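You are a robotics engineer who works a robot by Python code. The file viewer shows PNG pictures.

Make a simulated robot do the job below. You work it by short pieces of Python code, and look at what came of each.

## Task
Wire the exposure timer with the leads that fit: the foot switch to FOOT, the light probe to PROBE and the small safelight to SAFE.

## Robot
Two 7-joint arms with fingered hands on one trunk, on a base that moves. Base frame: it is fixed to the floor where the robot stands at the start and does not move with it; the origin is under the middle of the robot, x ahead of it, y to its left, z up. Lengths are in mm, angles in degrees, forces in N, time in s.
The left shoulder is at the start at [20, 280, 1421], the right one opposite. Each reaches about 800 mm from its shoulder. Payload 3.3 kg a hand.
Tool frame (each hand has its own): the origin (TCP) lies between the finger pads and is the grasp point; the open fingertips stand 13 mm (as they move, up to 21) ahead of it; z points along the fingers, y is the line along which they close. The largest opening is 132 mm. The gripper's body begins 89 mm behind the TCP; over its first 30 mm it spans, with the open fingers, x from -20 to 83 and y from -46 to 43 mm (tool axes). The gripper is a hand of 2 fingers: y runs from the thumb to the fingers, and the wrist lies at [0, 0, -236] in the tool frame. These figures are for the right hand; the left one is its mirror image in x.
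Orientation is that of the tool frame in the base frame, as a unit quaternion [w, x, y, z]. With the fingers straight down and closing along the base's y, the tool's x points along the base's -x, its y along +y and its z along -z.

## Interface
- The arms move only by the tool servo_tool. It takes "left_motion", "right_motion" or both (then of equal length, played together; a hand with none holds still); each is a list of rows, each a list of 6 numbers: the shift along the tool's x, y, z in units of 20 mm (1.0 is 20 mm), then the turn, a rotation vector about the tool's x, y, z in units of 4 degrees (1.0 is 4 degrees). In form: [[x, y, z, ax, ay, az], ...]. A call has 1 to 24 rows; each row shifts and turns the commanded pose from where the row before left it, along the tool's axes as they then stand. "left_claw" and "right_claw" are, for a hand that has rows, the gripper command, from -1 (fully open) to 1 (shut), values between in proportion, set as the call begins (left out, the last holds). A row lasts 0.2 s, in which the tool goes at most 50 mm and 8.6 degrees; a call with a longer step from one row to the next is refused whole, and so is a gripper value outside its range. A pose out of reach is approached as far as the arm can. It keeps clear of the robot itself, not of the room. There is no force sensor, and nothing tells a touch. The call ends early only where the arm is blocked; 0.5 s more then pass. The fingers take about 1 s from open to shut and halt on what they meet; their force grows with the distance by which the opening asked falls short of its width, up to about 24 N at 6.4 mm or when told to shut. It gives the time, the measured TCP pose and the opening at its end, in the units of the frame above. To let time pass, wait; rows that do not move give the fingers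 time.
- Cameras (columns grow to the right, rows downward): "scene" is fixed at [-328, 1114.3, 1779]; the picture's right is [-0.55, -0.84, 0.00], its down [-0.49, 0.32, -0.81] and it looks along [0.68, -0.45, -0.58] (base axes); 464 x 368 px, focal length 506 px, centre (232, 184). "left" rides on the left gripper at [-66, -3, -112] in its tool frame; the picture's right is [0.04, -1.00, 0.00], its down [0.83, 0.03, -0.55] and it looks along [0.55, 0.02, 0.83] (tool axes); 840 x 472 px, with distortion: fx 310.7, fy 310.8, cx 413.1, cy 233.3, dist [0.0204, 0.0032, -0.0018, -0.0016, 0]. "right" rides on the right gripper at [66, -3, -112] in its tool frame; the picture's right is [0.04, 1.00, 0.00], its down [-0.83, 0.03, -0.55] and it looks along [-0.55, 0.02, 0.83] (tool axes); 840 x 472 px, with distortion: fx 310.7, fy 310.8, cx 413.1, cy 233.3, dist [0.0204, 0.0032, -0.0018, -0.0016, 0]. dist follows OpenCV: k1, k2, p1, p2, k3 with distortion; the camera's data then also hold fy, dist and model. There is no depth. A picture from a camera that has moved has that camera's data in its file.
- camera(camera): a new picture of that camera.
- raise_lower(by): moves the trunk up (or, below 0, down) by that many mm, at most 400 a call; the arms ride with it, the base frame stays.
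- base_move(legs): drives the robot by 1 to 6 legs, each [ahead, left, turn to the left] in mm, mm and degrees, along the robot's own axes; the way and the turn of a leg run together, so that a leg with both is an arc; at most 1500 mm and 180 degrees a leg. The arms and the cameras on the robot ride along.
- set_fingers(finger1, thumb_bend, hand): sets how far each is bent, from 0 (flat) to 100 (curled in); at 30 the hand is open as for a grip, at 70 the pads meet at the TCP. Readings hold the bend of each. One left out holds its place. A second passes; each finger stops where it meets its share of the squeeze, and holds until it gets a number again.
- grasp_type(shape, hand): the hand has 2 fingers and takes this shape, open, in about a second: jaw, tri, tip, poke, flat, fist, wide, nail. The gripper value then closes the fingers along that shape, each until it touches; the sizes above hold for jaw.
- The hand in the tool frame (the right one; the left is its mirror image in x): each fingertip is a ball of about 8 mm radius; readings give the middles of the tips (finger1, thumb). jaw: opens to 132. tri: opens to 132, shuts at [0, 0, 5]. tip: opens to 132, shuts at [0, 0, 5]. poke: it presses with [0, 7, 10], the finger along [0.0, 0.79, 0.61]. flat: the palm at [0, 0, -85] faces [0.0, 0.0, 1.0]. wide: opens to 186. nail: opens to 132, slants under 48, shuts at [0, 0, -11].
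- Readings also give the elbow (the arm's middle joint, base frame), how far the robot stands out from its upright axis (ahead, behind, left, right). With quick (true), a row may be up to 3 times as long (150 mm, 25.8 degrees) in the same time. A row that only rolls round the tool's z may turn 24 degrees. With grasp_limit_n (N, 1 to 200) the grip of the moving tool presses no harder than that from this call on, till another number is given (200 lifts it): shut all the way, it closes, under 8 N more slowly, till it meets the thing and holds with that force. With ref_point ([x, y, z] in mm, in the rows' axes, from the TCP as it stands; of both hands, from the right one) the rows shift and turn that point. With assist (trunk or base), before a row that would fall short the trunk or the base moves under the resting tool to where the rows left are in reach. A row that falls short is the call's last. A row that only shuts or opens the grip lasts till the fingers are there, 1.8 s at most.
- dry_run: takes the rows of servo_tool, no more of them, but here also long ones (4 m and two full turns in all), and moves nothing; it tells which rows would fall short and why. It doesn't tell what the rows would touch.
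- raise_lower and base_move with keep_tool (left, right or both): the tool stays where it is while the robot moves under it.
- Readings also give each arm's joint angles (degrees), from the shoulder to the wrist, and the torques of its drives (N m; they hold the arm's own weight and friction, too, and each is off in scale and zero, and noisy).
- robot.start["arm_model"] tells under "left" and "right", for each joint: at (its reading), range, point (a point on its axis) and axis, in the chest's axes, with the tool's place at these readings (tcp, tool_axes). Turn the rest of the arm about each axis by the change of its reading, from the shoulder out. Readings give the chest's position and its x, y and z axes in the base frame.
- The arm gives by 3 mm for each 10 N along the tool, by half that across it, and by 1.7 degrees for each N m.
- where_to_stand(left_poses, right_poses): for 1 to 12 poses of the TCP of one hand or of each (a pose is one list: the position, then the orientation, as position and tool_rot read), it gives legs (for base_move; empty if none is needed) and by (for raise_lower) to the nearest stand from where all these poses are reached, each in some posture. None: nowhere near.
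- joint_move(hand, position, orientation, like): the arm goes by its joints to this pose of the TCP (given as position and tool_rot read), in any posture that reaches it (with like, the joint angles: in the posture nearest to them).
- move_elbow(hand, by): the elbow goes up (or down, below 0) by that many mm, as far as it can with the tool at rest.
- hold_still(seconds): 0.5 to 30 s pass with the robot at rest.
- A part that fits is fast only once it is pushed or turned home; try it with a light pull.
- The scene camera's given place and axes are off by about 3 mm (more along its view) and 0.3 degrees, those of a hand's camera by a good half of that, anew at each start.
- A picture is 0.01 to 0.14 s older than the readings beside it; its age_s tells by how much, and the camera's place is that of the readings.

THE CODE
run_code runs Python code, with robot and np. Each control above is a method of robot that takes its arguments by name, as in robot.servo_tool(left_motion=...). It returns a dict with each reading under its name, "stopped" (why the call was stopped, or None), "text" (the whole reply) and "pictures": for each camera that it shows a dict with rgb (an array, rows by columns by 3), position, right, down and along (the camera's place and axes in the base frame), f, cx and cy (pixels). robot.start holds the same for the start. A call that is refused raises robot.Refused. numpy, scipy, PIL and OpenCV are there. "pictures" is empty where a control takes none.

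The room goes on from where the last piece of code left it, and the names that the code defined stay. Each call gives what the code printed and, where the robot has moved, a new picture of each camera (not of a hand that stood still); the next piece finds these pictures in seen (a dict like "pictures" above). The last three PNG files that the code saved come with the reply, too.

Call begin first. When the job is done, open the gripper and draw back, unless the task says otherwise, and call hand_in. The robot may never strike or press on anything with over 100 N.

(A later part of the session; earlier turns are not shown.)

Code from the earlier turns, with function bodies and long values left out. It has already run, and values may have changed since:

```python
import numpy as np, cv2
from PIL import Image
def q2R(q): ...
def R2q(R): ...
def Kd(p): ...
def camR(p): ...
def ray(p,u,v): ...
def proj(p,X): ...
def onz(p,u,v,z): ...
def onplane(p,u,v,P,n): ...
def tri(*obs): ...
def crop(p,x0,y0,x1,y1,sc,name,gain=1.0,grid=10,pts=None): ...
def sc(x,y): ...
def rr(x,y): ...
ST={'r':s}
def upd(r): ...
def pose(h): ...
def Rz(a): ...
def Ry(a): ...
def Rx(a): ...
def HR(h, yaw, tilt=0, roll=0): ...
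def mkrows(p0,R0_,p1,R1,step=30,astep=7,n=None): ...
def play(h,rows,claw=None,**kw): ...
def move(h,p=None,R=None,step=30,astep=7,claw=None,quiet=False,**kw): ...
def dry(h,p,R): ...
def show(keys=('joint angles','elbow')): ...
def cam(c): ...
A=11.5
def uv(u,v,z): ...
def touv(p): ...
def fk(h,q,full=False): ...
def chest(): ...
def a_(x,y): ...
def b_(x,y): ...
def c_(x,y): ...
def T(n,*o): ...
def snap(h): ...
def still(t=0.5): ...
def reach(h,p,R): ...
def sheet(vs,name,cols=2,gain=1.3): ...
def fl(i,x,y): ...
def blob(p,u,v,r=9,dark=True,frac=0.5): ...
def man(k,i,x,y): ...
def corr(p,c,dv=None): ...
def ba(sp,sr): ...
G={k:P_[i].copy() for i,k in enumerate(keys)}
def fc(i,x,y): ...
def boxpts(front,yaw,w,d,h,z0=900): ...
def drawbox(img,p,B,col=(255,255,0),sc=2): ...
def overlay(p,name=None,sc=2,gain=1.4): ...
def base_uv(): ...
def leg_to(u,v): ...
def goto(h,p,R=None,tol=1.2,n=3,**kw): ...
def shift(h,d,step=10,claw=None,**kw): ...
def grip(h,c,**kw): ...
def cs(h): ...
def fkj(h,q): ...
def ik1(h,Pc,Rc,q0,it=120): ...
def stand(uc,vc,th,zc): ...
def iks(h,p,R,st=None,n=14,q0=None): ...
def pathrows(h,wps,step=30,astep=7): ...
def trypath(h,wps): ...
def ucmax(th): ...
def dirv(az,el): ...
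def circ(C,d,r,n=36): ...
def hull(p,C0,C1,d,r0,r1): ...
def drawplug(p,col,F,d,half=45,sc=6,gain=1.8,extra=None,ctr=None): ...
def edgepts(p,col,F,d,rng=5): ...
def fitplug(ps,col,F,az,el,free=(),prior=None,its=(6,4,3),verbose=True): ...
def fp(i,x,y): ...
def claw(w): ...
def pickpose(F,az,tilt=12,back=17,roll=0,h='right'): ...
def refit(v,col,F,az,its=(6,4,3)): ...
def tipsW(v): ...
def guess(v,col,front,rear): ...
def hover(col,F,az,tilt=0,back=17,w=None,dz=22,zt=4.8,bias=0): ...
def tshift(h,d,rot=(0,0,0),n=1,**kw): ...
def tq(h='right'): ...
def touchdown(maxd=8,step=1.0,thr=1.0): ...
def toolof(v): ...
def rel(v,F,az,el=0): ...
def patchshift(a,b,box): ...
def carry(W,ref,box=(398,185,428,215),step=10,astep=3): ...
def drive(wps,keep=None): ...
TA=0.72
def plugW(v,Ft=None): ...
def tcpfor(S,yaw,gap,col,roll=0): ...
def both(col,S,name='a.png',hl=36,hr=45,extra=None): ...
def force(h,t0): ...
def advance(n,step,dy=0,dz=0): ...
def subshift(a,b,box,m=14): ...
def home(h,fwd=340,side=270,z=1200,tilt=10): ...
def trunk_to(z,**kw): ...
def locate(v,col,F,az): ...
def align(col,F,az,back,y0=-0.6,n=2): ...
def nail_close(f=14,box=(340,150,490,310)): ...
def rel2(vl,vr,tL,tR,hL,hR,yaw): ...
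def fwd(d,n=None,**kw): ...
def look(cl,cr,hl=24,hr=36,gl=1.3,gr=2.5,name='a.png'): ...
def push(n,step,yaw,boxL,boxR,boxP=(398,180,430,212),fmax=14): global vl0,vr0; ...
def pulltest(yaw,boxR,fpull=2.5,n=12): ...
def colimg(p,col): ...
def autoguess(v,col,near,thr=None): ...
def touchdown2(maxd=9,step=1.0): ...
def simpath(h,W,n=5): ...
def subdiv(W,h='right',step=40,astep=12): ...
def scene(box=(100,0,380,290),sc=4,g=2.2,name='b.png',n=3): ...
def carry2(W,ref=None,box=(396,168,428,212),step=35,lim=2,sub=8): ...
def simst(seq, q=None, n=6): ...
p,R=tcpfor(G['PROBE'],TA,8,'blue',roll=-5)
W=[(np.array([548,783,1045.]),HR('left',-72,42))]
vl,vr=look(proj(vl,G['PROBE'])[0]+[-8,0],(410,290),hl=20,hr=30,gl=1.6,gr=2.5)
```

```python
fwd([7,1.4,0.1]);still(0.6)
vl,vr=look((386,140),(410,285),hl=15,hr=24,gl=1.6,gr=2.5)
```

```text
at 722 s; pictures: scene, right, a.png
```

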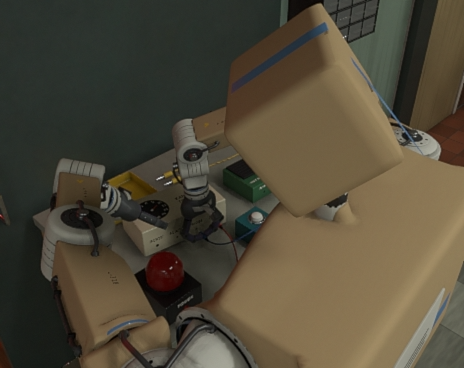

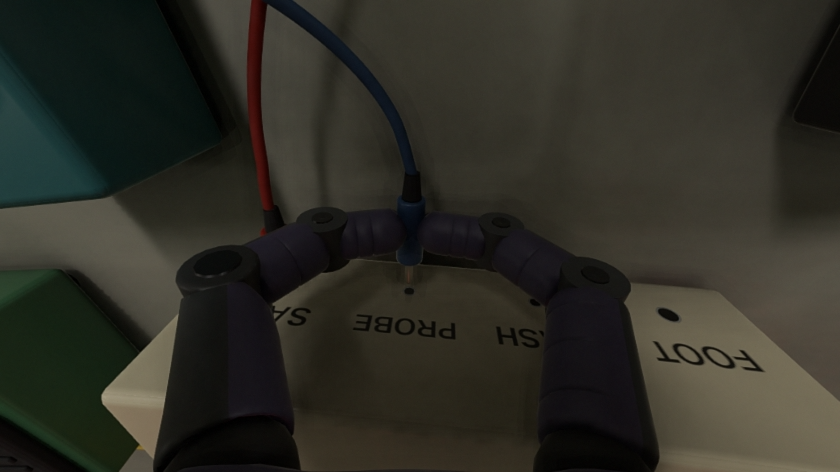

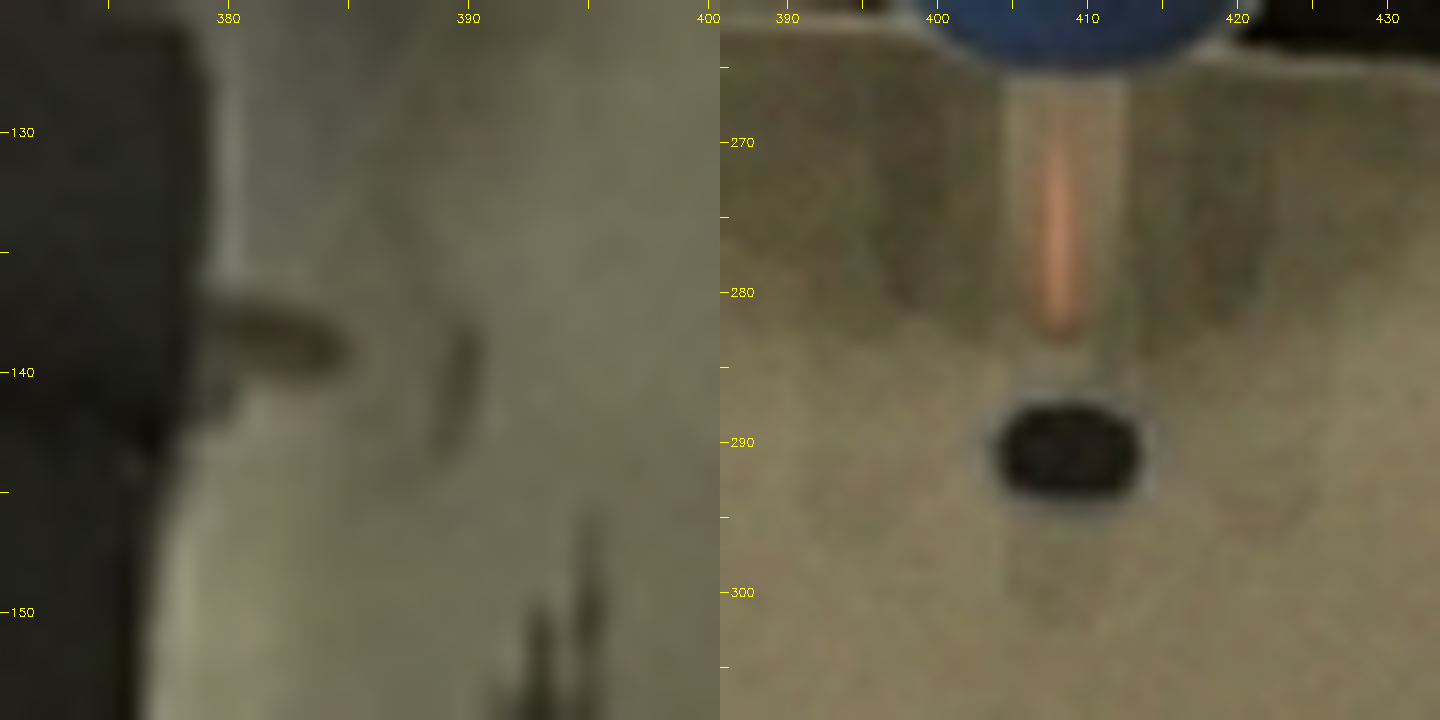

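```python
d=rel2(vl,vr,(385.0,139.3),(408.2,282.6),(389.6,140.7),(408.8,290.6),TA)
fwd([2.0,d[1]*0.8,d[2]*0.8]);still(0.6)
T0=np.mean([ (still(0.5),tq('right'))[1] for i in range(2)],0)
vl0,vr0=look((386,140),(410,285),hl=15,hr=24,gl=1.6,gr=2.5,name='b.png')
push(3,2,TA,(450,135,570,190),(345,305,465,340),fmax=7)
vl,vr=look((386,140),(410,278),hl=15,hr=24,gl=1.6,gr=2.5)
```

```text
tip [544.79 642.86 926.47] [0.55 0.55] hole [549.1  643.36 927.27] [0.37 0.37] hole-tip (fwd,left,up) [4.31 0.44 0.79]
F [ 0.1  0.4 -0.4] box(L) [-0.09  0.03  1.  ] label(R) [-0.98 -4.89  0.99] plug [-0.02 -0.03  1.  ]
F [-0.1  0.2  0.3] box(L) [-0.02 -0.01  1.  ] label(R) [-0.92 -8.97  0.97] plug [-0.02 -0.02  1.  ]
F [-1.1 -0.5 -0.8] box(L) [ 0.07 -0.04  1.  ] label(R) [  0.11 -12.23   0.93] plug [0.04 0.2  1.  ]
at 726 s; pictures: scene, right, b.png, a.png
```

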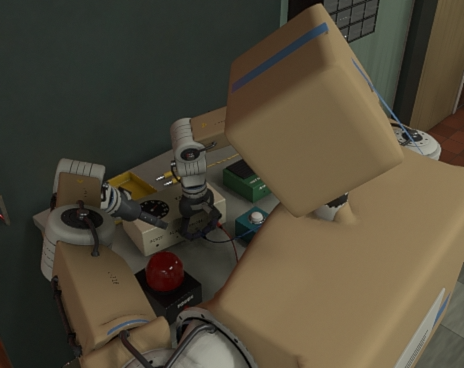

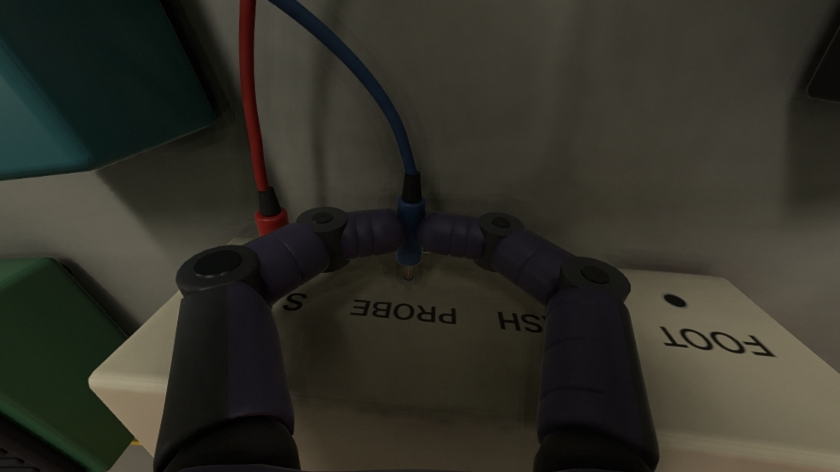

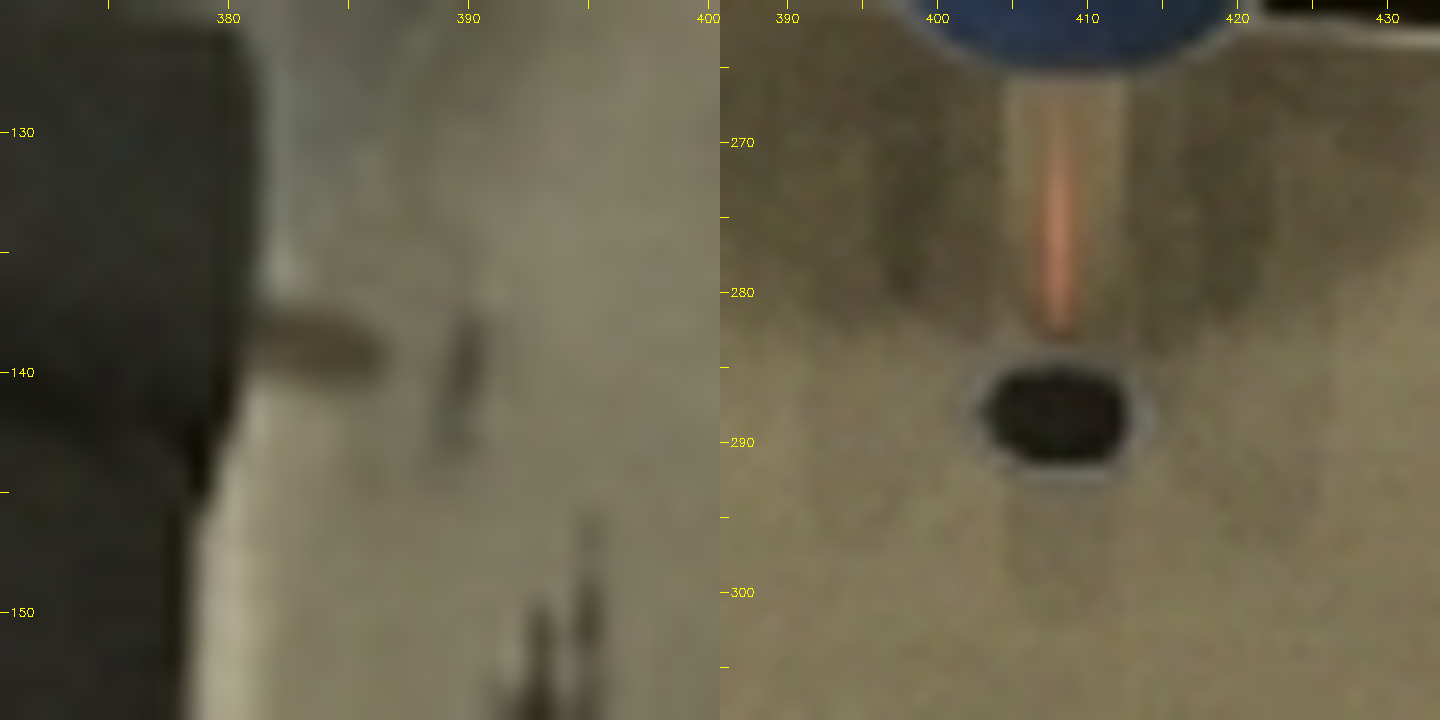

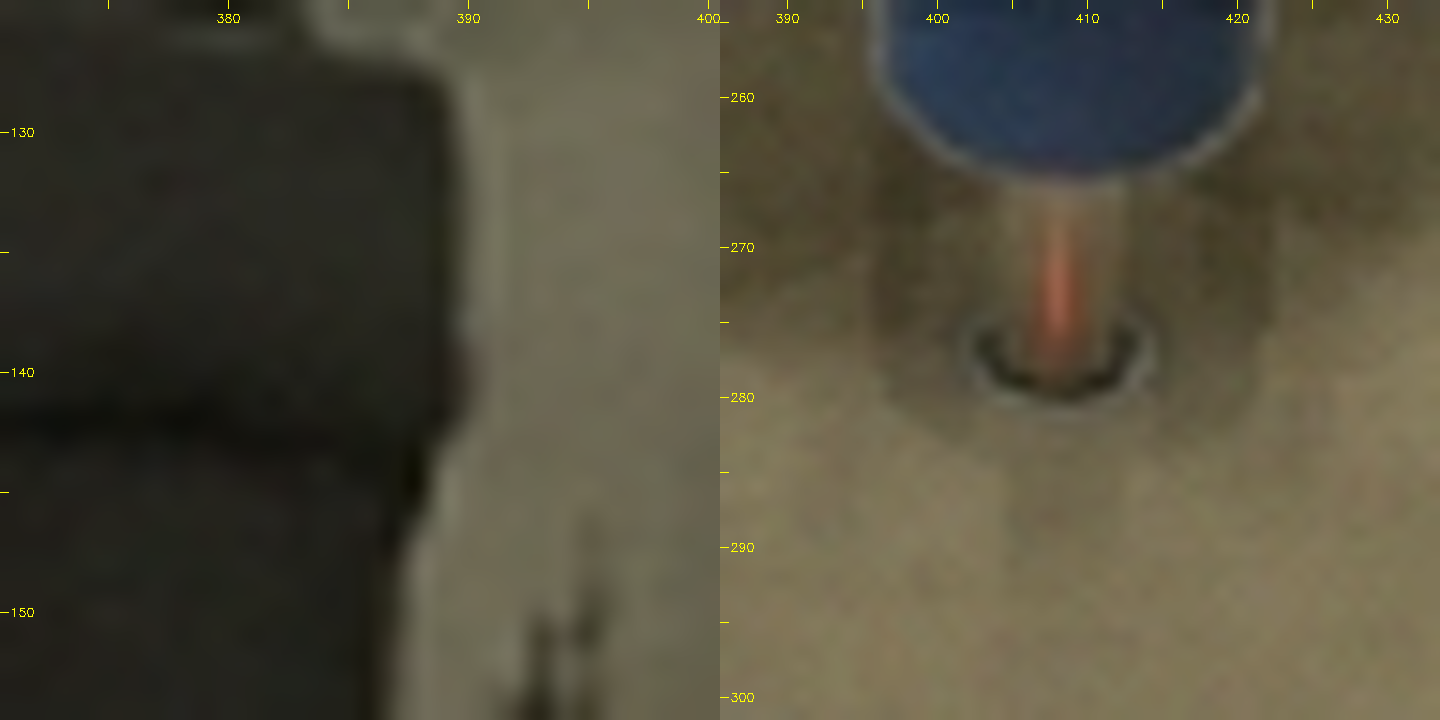

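```python
vl0,vr0=vl,vr
push(9,2,TA,(450,135,570,190),(345,292,465,330),fmax=11)
vl,vr=look((386,140),(410,268),hl=20,hr=36,gl=1.6,gr=2.5)
```

```text
F [-3.2  0.   0.1] box(L) [ 0.16 -0.09  1.  ] label(R) [ 0.27 -2.61  0.97] plug [-0.03 -0.04  1.  ]
F [-2.4  0.1 -0.3] box(L) [0.12 0.19 1.  ] label(R) [ 0.47 -7.27  0.95] plug [-0.04 -0.09  1.  ]
F [-5.6 -0.1  0.1] box(L) [ 0.34 -0.    1.  ] label(R) [  0.48 -10.05   0.94] plug [-0.02 -0.13  1.  ]
F [-7.1 -0.3  0.7] box(L) [0.75 0.03 1.  ] label(R) [  0.39 -11.24   0.92] plug [ 0.   -0.35  0.99]
F [-7.  -0.2 -0.7] box(L) [0.62 0.29 0.98] label(R) [  0.52 -16.53   0.82] plug [-0.02 -0.75  0.99]
F [-7.5 -0.3  0.4] box(L) [0.67 0.05 0.99] label(R) [  0.71 -19.29   0.78] plug [-0.05 -0.72  0.99]
F [-10.3  -1.    0.3] box(L) [ 0.99 -0.07  1.  ] label(R) [  0.48 -21.32   0.7 ] plug [-0.07 -0.85  0.99]
F [-14.   -1.2   1.8] box(L) [ 1.68 -0.1   0.99] label(R) [  0.37 -21.76   0.68] plug [-0.09 -1.33  0.99]
at 731 s; pictures: scene, right, a.png
```

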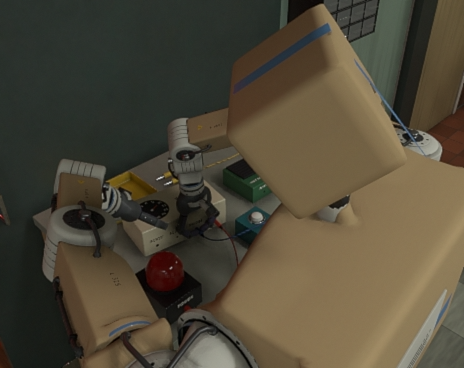

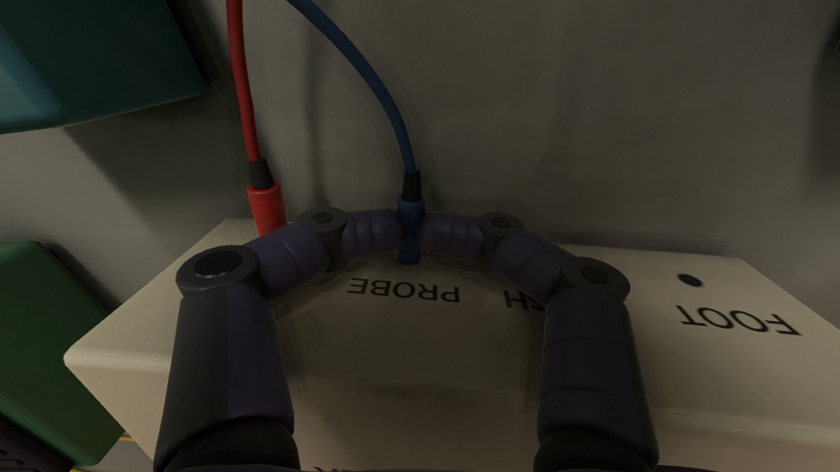

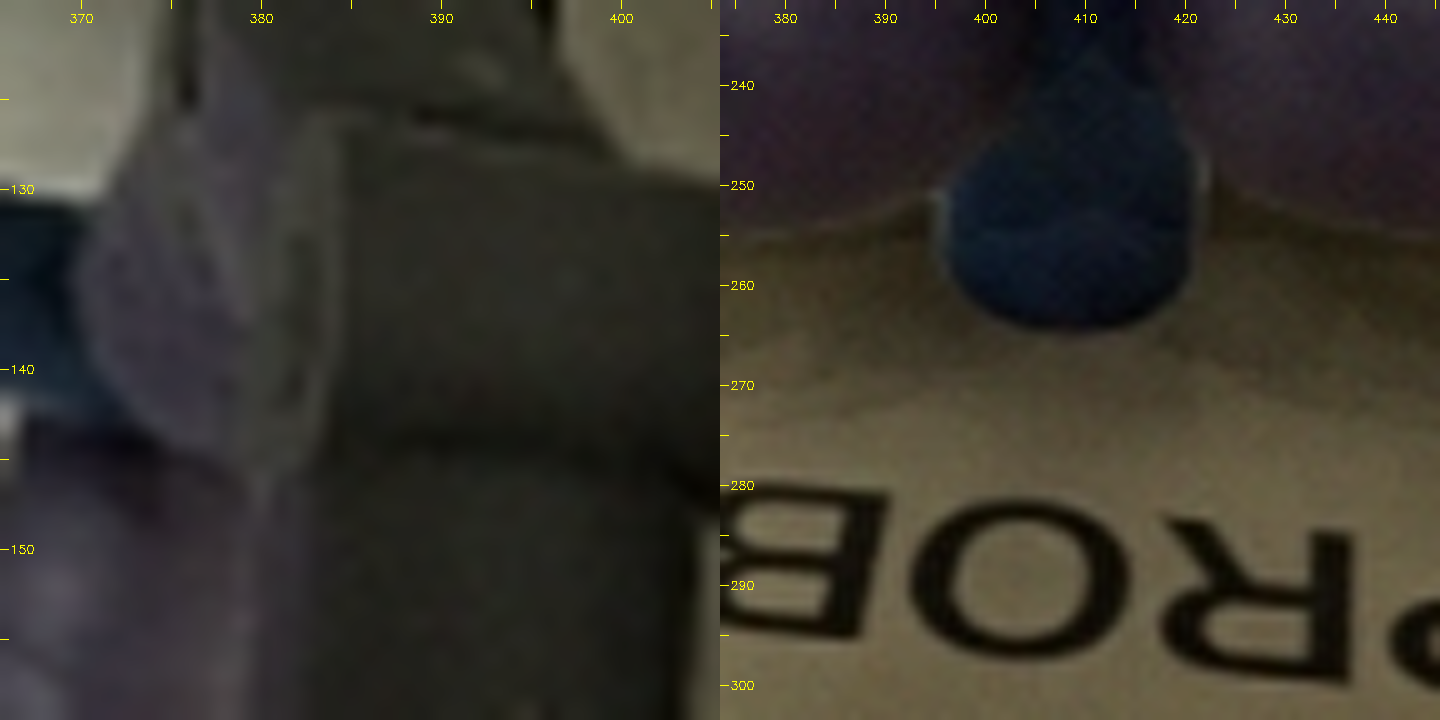

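```python
pulltest(TA,(345,272,465,308),fpull=2.5,n=12)
vr=cs('right');print(subshift(vr0,vr,(345,292,465,330),m=28),force('right',T0))
vl,vr=look((386,140),(410,268),hl=20,hr=36,gl=1.6,gr=2.5)
```

```text
F [-12.6  -2.   -0.6] label [-0.22  0.02  0.99]
  F [-10.3  -1.   -0.2] label [-0.21  0.13  0.99]
  F [-7.   0.  -0.8] label [0.02 0.21 0.99]
  F [-1.9  0.8 -1.2] label [0.26 0.23 0.98]
  F [ 2.   0.7 -2.2] label [0.36 0.26 0.97]
  F [ 5.1  1.  -2.1] label [0.91 0.41 0.96]
[  1.23 -21.09   0.74] [ 2.74  0.54 -0.1 ]
at 734 s; pictures: scene, a.png
```

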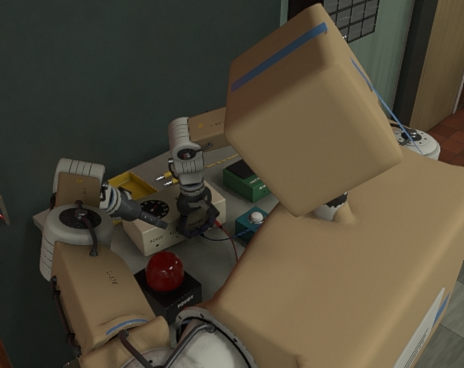

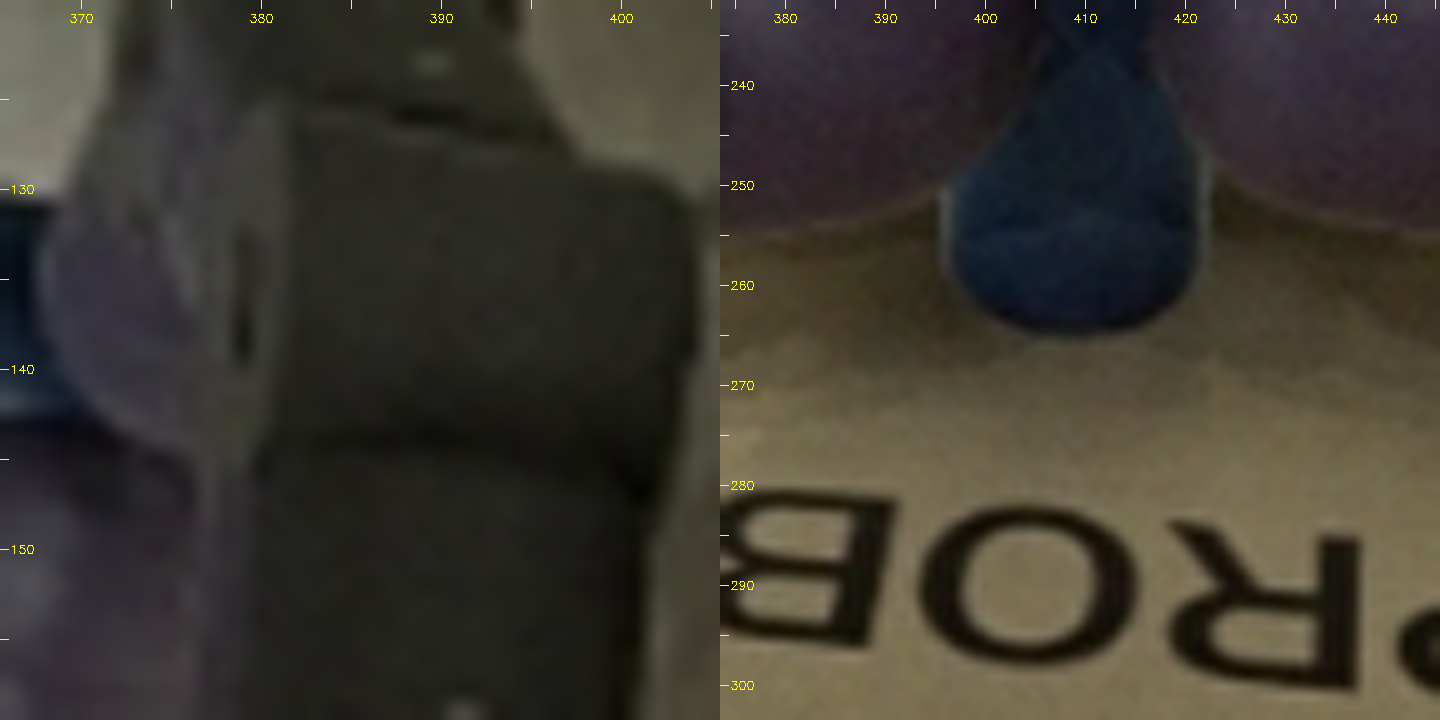

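```python
tshift('right',[-1.8,0,0]);print(force('right',T0))
grip('right',claw(19));va=cs('right')
shift('right',[0,0,14],step=3);vb=cs('right')
shift('right',[-10,0,70],step=8)
vl=cs('left')
Image.fromarray(np.hstack([crop(va,330,160,490,320,4,None,2.3),crop(vb,330,160,490,320,4,None,2.3),crop(vl,340,100,420,180,8,None,1.6)])).save('a.png')
```

```text
[-3.64  0.72  0.24]
width 19.3 [[0.5, 16.9, -11.1], [-0.2, -18.0, -11.3]] [70.0, 54.0]
right shift asked [ 0.  0. 14.] got [ 0.   1.2 14.1] at [534.8 645.6 934.6] w 19.4
right shift asked [-10.   0.  70.] got [-10.1  -1.1  70.5] at [ 524.7  644.5 1005.1] w 19.4
at 740 s; pictures: scene, right, a.png
```

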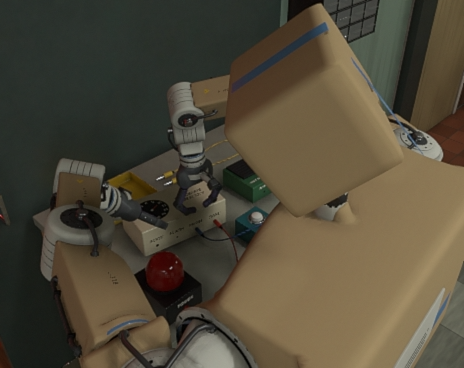

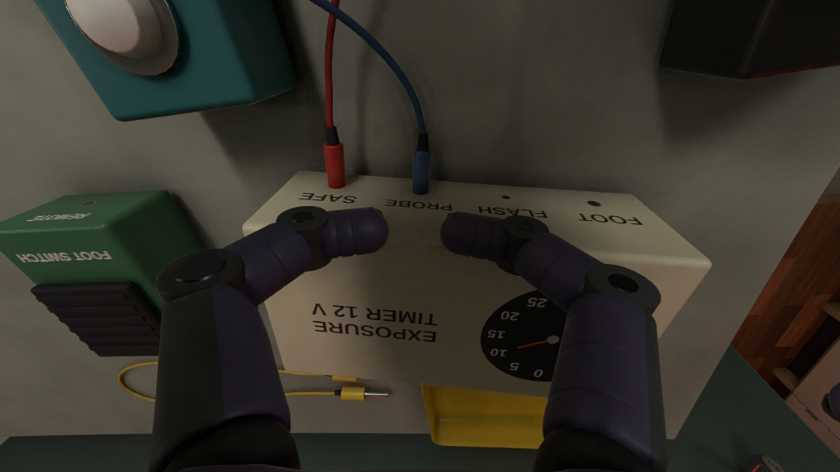

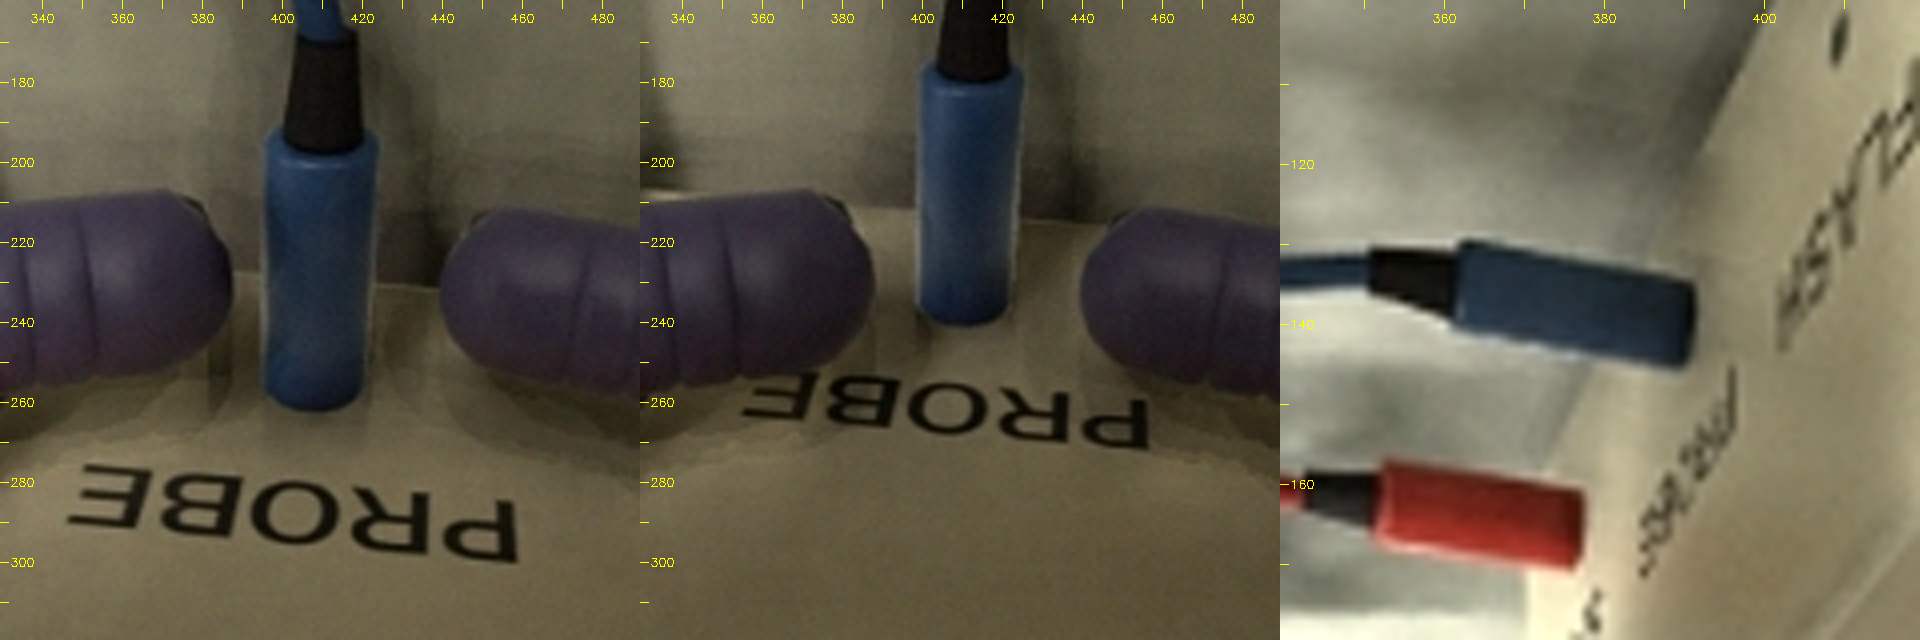

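```python
shift('right',[-20,-30,110],step=20)
move('left',[470,820,1130.],HR('left',-55,30),step=20,astep=6)
trunk_to(1400)
home('left',z=1250);home('right',z=1250)
drive([(20,600,0),(20,300,0)]);show()
scene((120,90,420,340),4,n=1)
```

```text
right shift asked [-20. -30. 110.] got [-20.7 -29.8 109.4] at [ 504.   614.7 1114.5] w 19.4
left at [ 468.9  819.5 1130.5] err [-1.1 -0.5  0.5] rot err [ 0.09 -0.25 -0.08] w 69.9
every row is in reach
every row is in reach
base [ 17.36 598.45  -0.5 ] tool [ 355.25  332.14 1249.1 ] [141.0, 39.0, -117.8, 129.1, -70.1, 23.6, 85.9] 19.4 t 753.4
base [ 20.92 298.42  -0.5 ] tool [ 359.58   34.91 1249.8 ] [140.9, 38.8, -117.7, 129.0, -70.1, 23.6, 85.9] 19.4 t 755.6
left [238.3, 638.5, 1249.6] 69.9 [[142.0, 42.0, -118.8, 129.0, -71.7, 24.2, 83.4], [43.7, 775.6, 1575.9]]
right [345.4, 105.9, 1249.8] 19.4 [[140.9, 38.8, -117.7, 129.0, -70.1, 23.6, 85.9], [226.9, -102.3, 1577.6]]
[-39.0, 296.6, 11.0] [-33.9, 299.2, 1399.1] [0.0034, 0.0025, 1.0] [-682.0, 79.0] [349.0, 299.0, 530.0, 511.0] 755.6
at 756 s; pictures: scene, right, left, b.png
```

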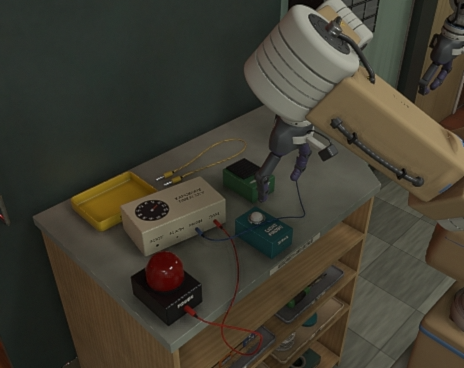

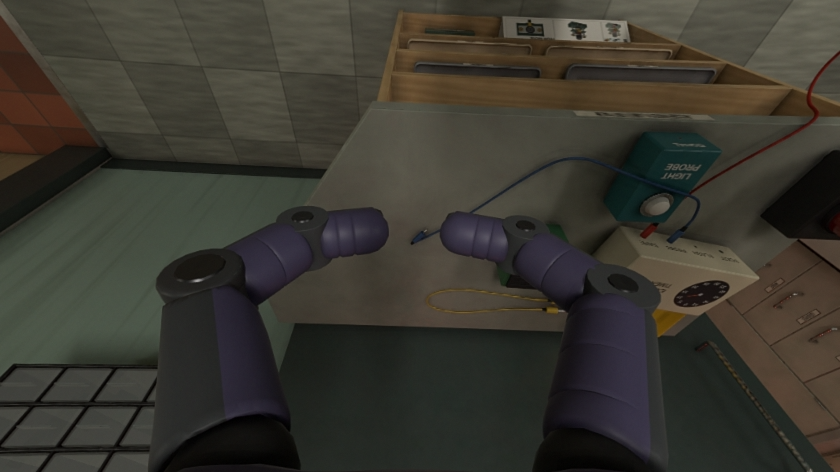

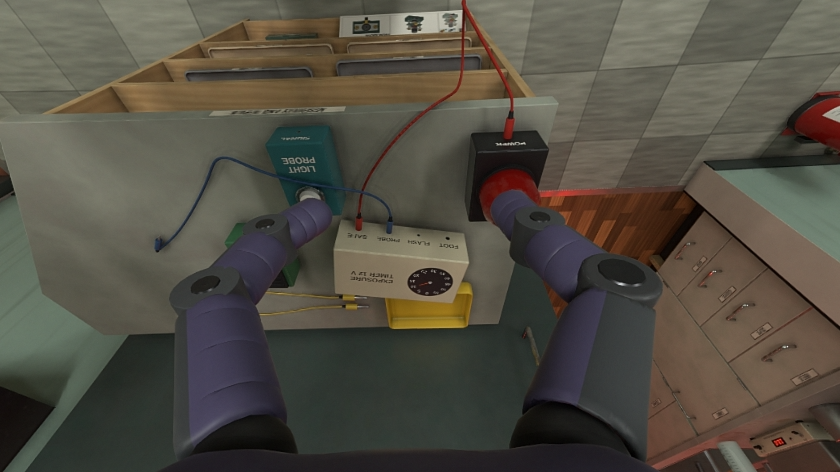

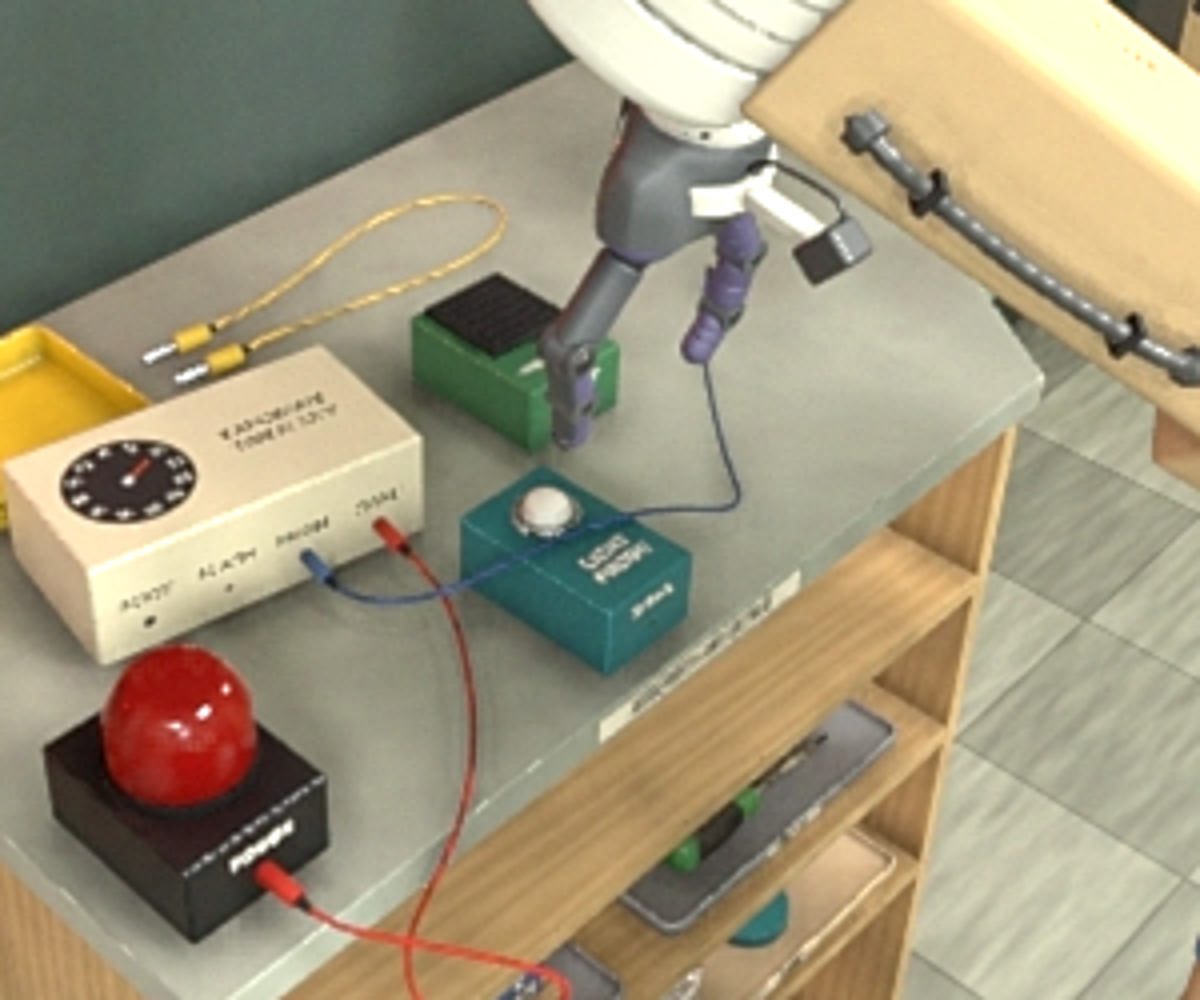

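```python
vr=cs('right');print(touv(onz(vr,418,237,905)))
drive([(140,260,0)])
P=onz(vr,418,237,905)
W=[(P+uv(-20,0,140),HR('right',A,0))]
grip('right',claw(44))
if trypath('right',W): move('right',*W[0],step=20)
v=cs('right');c=proj(v,P)[0];crop(v,c[0]-60,c[1]-60,c[0]+60,c[1]+60,7,'a.png',2.2);show()
```

```text
[702.46  56.56 905.  ]
base [138.8  255.35  -0.6 ] tool [ 479.62   -7.06 1247.2 ] [140.8, 38.8, -117.8, 129.0, -70.1, 23.5, 85.9] 19.4 t 757.6
width 42.3 [[0.1, 30.6, -10.4], [0.4, -31.4, -10.6]] [61.0, 42.0]
right hand would fall short: row 24 (row 24: joint 3 at its end (1 is at the shoulder); short by 13.0 mm and 0.0 degrees; another posture of the arm reaches the last pose; with assist the robot looks for a place from which the rows are in reach)
left [363.8, 621.4, 1250.9] 69.9 [[142.0, 42.1, -118.8, 129.0, -71.8, 24.2, 83.3], [168.1, 763.4, 1576.3]]
right [470.6, 88.2, 1249.6] 42.3 [[140.8, 38.9, -117.8, 128.9, -70.1, 23.5, 85.8], [348.7, -119.8, 1579.5]]
[84.8, 277.9, 10.9] [89.3, 282.7, 1400.8] [0.0038, 0.0009, 1.0] [-682.0, 79.0] [350.0, 297.0, 528.0, 514.0] 758.8
at 759 s; pictures: scene, right, left, a.png
```

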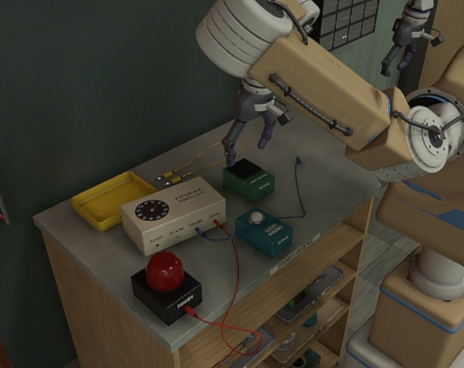

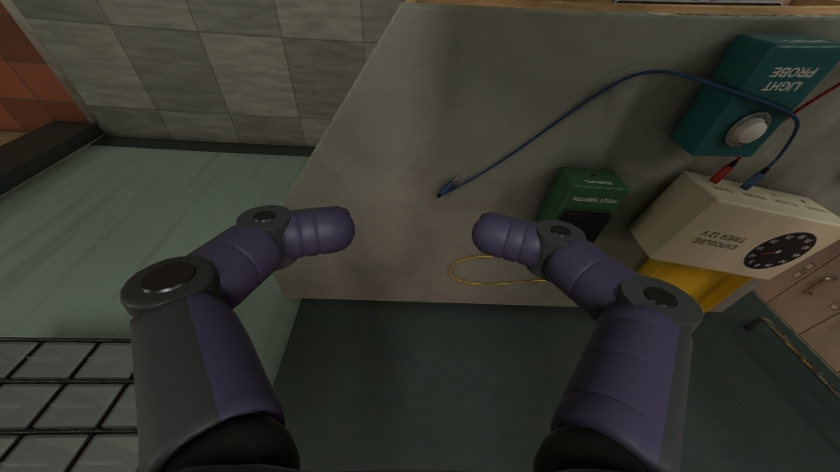

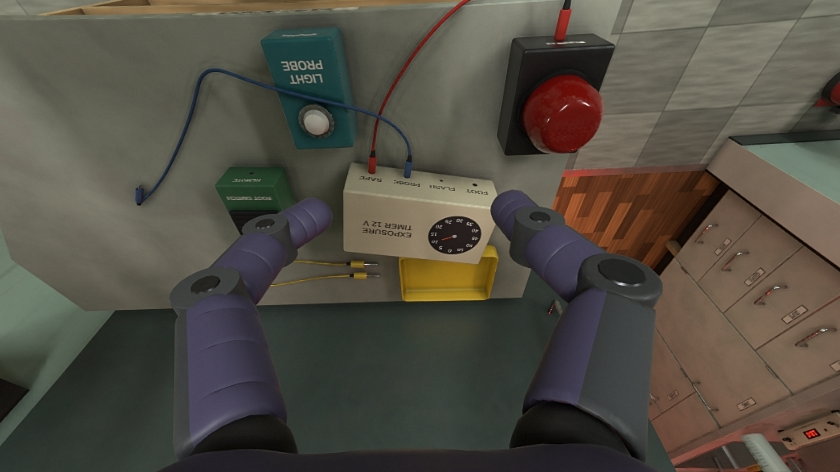

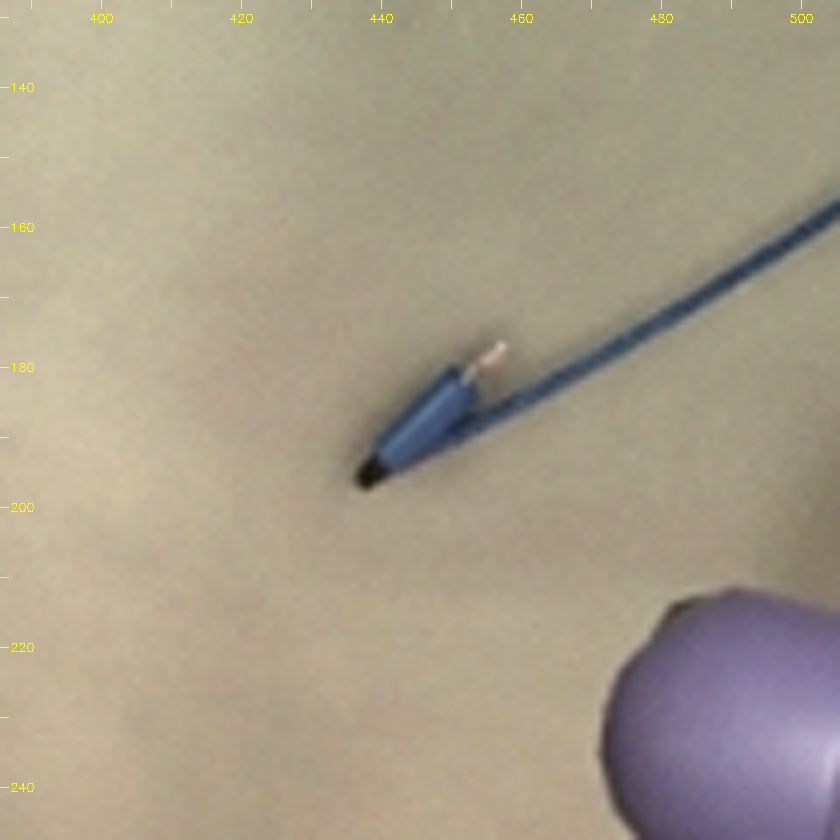

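```python
F,az=guess(v,'blue',(452,181.8),(440,193));F,az,E=refit(v,'blue',F,az);print(touv(F),az-A)
Fb,azb=F,az
q0=np.array([100,20,-110,80,-70,15,70.])
for st in [(160,300,0,1300),(160,300,10,1300),(160,340,10,1330),(160,260,20,1330),(160,380,0,1300)]:
    print(st);q=q0
    for yaw in (0,-40,-80,-110,-40,0,40,80,115):
        q,mg,el,e=iks('right',uv(700,55,900),HR('right',A+yaw,0),st=st,q0=q)[0];print('  ',yaw,q.round(),round(mg),round(e,1))
```

```text
blue F [663.57 200.14 904.7 ] uv [690.15  63.83 904.7 ] az 156.7 el 0.0 [] medres 0.00 [27]
[690.15  63.83 904.7 ] 145.15631614996212
(160, 300, 0, 1300)
   0 [  84.   -5. -147.   22.  -41.   55.   57.] 0 76.8
   -40 [  84.   -5. -147.   22.  -41.   55.   97.] 0 76.8
   -80 [  84.   -5. -147.   22.  -41.   55.  137.] 0 76.8
   -110 [  84.   -5. -147.   22.  -41.   55.  167.] 0 76.9
   -40 [  84.   -5. -147.   22.  -41.   55.   97.] 0 76.8
   0 [  84.   -5. -147.   22.  -41.   55.   57.] 0 76.8
   40 [  84.   -5. -147.   22.  -41.   55.   17.] 0 76.8
   80 [  84.   -5. -147.   22.  -41.   55.  -23.] 0 76.9
   115 [  84.   -5. -147.   22.  -41.   55.  -58.] 0 77.0
(160, 300, 10, 1300)
   0 [  85.   22. -112.   46.  -69.   13.   38.] 15 0.0
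   -40 [  85.   22. -112.   46.  -69.   13.   77.] 15 0.0
   -80 [  84.   22. -109.   45.  -71.   11.  116.] 13 0.0
   -110 [  81.   22. -100.   41.  -75.    5.  141.] 9 0.0
   -40 [  85.   22. -112.   46.  -69.   13.   77.] 15 0.0
   0 [  85.   22. -112.   46.  -69.   13.   38.] 15 0.0
   40 [  85.   22. -112.   46.  -69.   13.   -2.] 15 0.0
   80 [  85.   22. -112.   46.  -69.   13.  -42.] 15 0.0
   115 [  85.   22. -112.   46.  -69.   13.  -77.] 15 0.0
(160, 340, 10, 1330)
   0 [  80.   24. -108.   39.  -68.   11.   28.] 16 0.0
   -40 [  80.   24. -108.   39.  -68.   11.   68.] 16 0.0
   -80 [  79.   24. -106.   38.  -69.   10.  107.] 15 0.0
   -110 [ 76.  24. -96.  33. -73.   3. 130.] 11 0.0
   -40 [  80.   24. -108.   39.  -68.   11.   68.] 16 0.0
   0 [  80.   24. -108.   39.  -68.   11.   28.] 16 0.0
   40 [  80.   24. -108.   39.  -68.   11.  -12.] 16 0.0
   80 [  80.   24. -108.   39.  -68.   11.  -52.] 16 0.0
   115 [  80.   24. -109.   39.  -68.   11.  -87.] 16 0.0
(160, 260, 20, 1330)
   0 [  81.   38. -107.   66.  -67.    2.   50.] 17 0.0
   -40 [  81.   38. -107.   66.  -67.    2.   90.] 17 0.0
   -80 [  79.   38. -102.   65.  -69.   -0.  128.] 15 0.0
   -110 [ 74.  38. -90.  63. -75.  -7. 154.] 9 0.0
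   -40 [  81.   38. -107.   66.  -67.    2.   90.] 17 0.0
   0 [  81.   38. -107.   66.  -67.    2.   50.] 17 0.0
   40 [  81.   38. -107.   66.  -67.    2.   10.] 17 0.0
   80 [  81.   38. -107.   66.  -67.    2.  -30.] 17 0.0
   115 [  81.   38. -107.   66.  -67.    2.  -65.] 17 0.0
(160, 380, 0, 1300)
   0 [  84.    4. -147.   21.  -41.   55.   48.] 0 72.6
   -40 [  84.    4. -147.   21.  -41.   55.   88.] 0 72.5
   -80 [  84.    4. -147.   21.  -41.   55.  128.] 0 72.6
   -110 [  84.    4. -147.   21.  -41.   55.  158.] 0 72.6
   -40 [  84.    4. -147.   21.  -41.   55.   88.] 0 72.5
   0 [  84.    4. -147.   21.  -41.   55.   48.] 0 72.6
   40 [  84.    4. -147.   21.  -41.   55.    8.] 0 72.6
   80 [  84.    4. -147.   21.  -41.   55.  -32.] 0 72.7
   115 [  84.    4. -147.   21.  -41.   55.  -67.] 0 72.8
at 759 s; pictures: none, as the robot has not moved
```

```python
drive([(100,260,0),(100,260,20),(160,260,20)]);trunk_to(1330)
upd(robot.grasp_type(shape='jaw',hand='right'));grip('right',claw(14))
Pf=Fb-6*dirv(azb,0);R=HR('right',azb-180,0)
W=[(np.array([Pf[0]-40,Pf[1],1100]),HR('right',A,0)),(np.array([Pf[0],Pf[1],960]),R)]
if trypath('right',W): play('right',pathrows('right',W,step=20,astep=6))
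goto('right',[Pf[0],Pf[1],945],R)
v=cs('right');Fb,azb,E=refit(v,'blue',Fb,azb)
Image.fromarray(drawplug(v,'blue',Fb,dirv(azb,0),90,5,extra=[E])).save('a.png');show()
```

```text
base [100.14 265.47  -0.4 ] tool [ 446.59   -2.38 1245.8 ] [140.6, 38.8, -118.0, 128.4, -70.1, 23.4, 85.4] 42.3 t 759.9
base [ 99.13 263.02  20.  ] tool [ 514.15  132.05 1248.2 ] [140.7, 39.0, -117.9, 128.9, -70.1, 23.3, 85.6] 42.3 t 761.5
base [163.35 261.18  20.  ] tool [ 572.07  129.34 1248.  ] [140.8, 39.1, -117.9, 129.1, -70.1, 23.3, 85.8] 42.3 t 763.2
width 13.5 [[0.0, 13.8, 5.0], [-0.2, -16.1, 4.1]] [66.0, 66.0]
every row is in reach
right at [669.6 197.7 944.4] uv [695.57  60.23 944.4 ] err [ 0.52 -0.07 -0.6 ] rot [-0.02 -0.11  0.03] w 13.5
blue F [664.01 200.66 904.73] uv [690.68  64.25 904.73] az 157.0 el -0.0 [] medres 0.08 [75]
left [247.3, 703.2, 1179.8] 69.9 [[131.5, 45.1, -102.9, 128.6, -83.9, 23.1, 82.6], [26.7, 788.0, 1472.5]]
right [669.6, 197.7, 944.4] 13.5 [[98.1, 39.1, -125.6, 81.5, -60.2, 10.0, 98.1], [564.6, 42.5, 1344.6]]
[107.9, 288.5, 31.5] [111.9, 289.4, 1328.0] [0.0069, 0.004, 1.0] [-612.0, 149.0] [483.0, 305.0, 532.0, 522.0] 772.4
at 772 s; pictures: scene, right, left, a.png
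```

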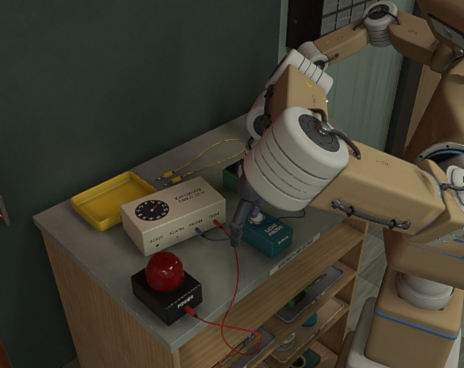

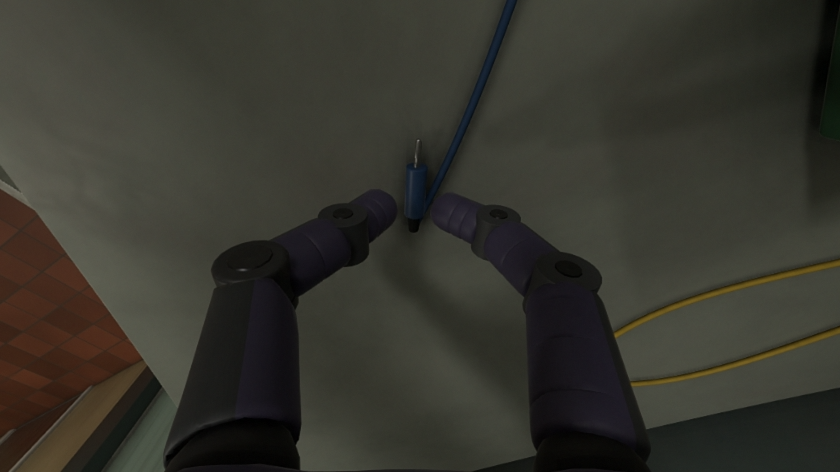

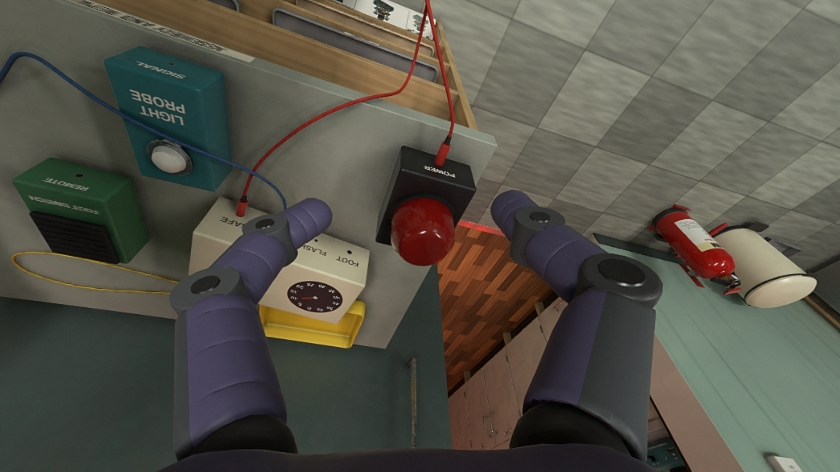

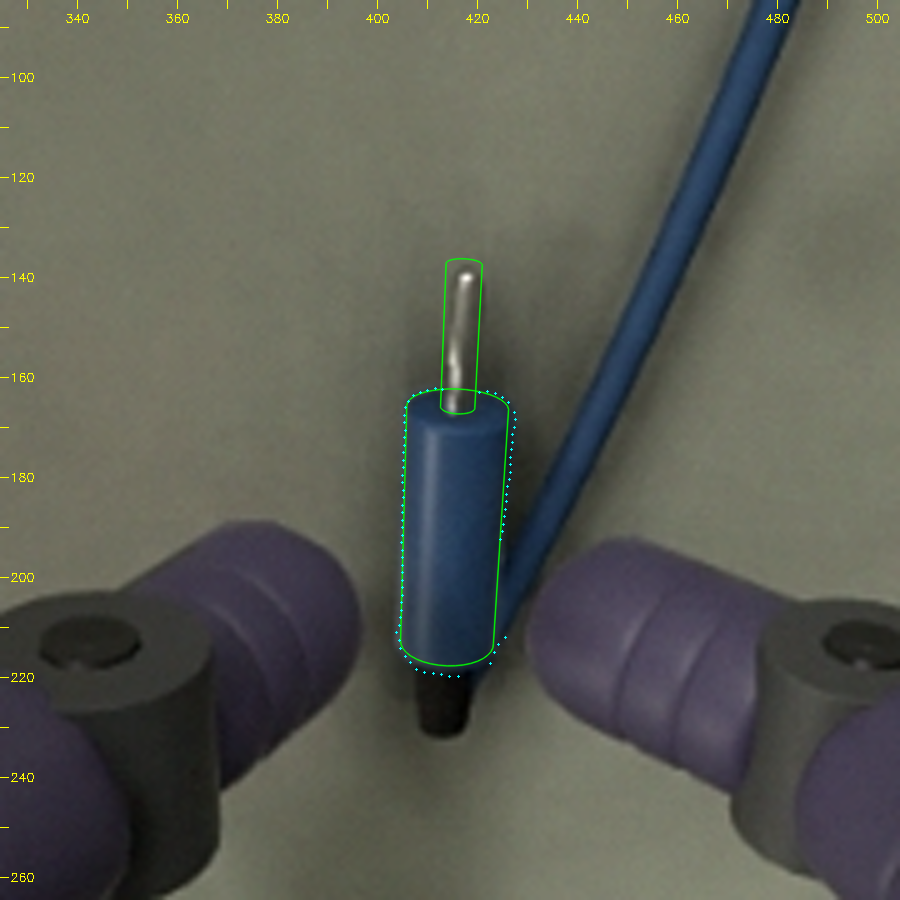

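```python
J=Fb-37*dirv(azb,0)
def forkpose(a,z=918.5):
    p=J+31*dirv(a,0);p[2]=z;R=HR('right',a-180,0);return p+1.0*R[:,1],R
goto('right',*forkpose(azb,926),step=6);goto('right',*forkpose(azb),step=3,tol=0.8)
ims=[crop(cs('right'),330,140,500,310,3,None,2.3)]
for da in (20,45):
    for a in np.arange(azb+da-20,azb+da+1,10)[1:]: move('right',*forkpose(a),step=3,astep=3,quiet=True)
    ims.append(crop(cs('right'),330,140,500,310,3,None,2.3))
Image.fromarray(np.hstack(ims)).save('a.png');print(pose('right')[0])
```

```text
right at [670.7 198.6 926.1] uv [696.83  60.9  926.1 ] err [ 0.78 -0.63  0.1 ] rot [-0.25 -0.07  0.4 ] w 13.5
right at [668.8 199.3 918.5] uv [695.11  61.96 918.5 ] err [-1.12  0.07  0.  ] rot [ 0.07 -0.25 -0.08] w 13.5
[668.7 174.4 918.2]
at 782 s; pictures: scene, right, a.png
```

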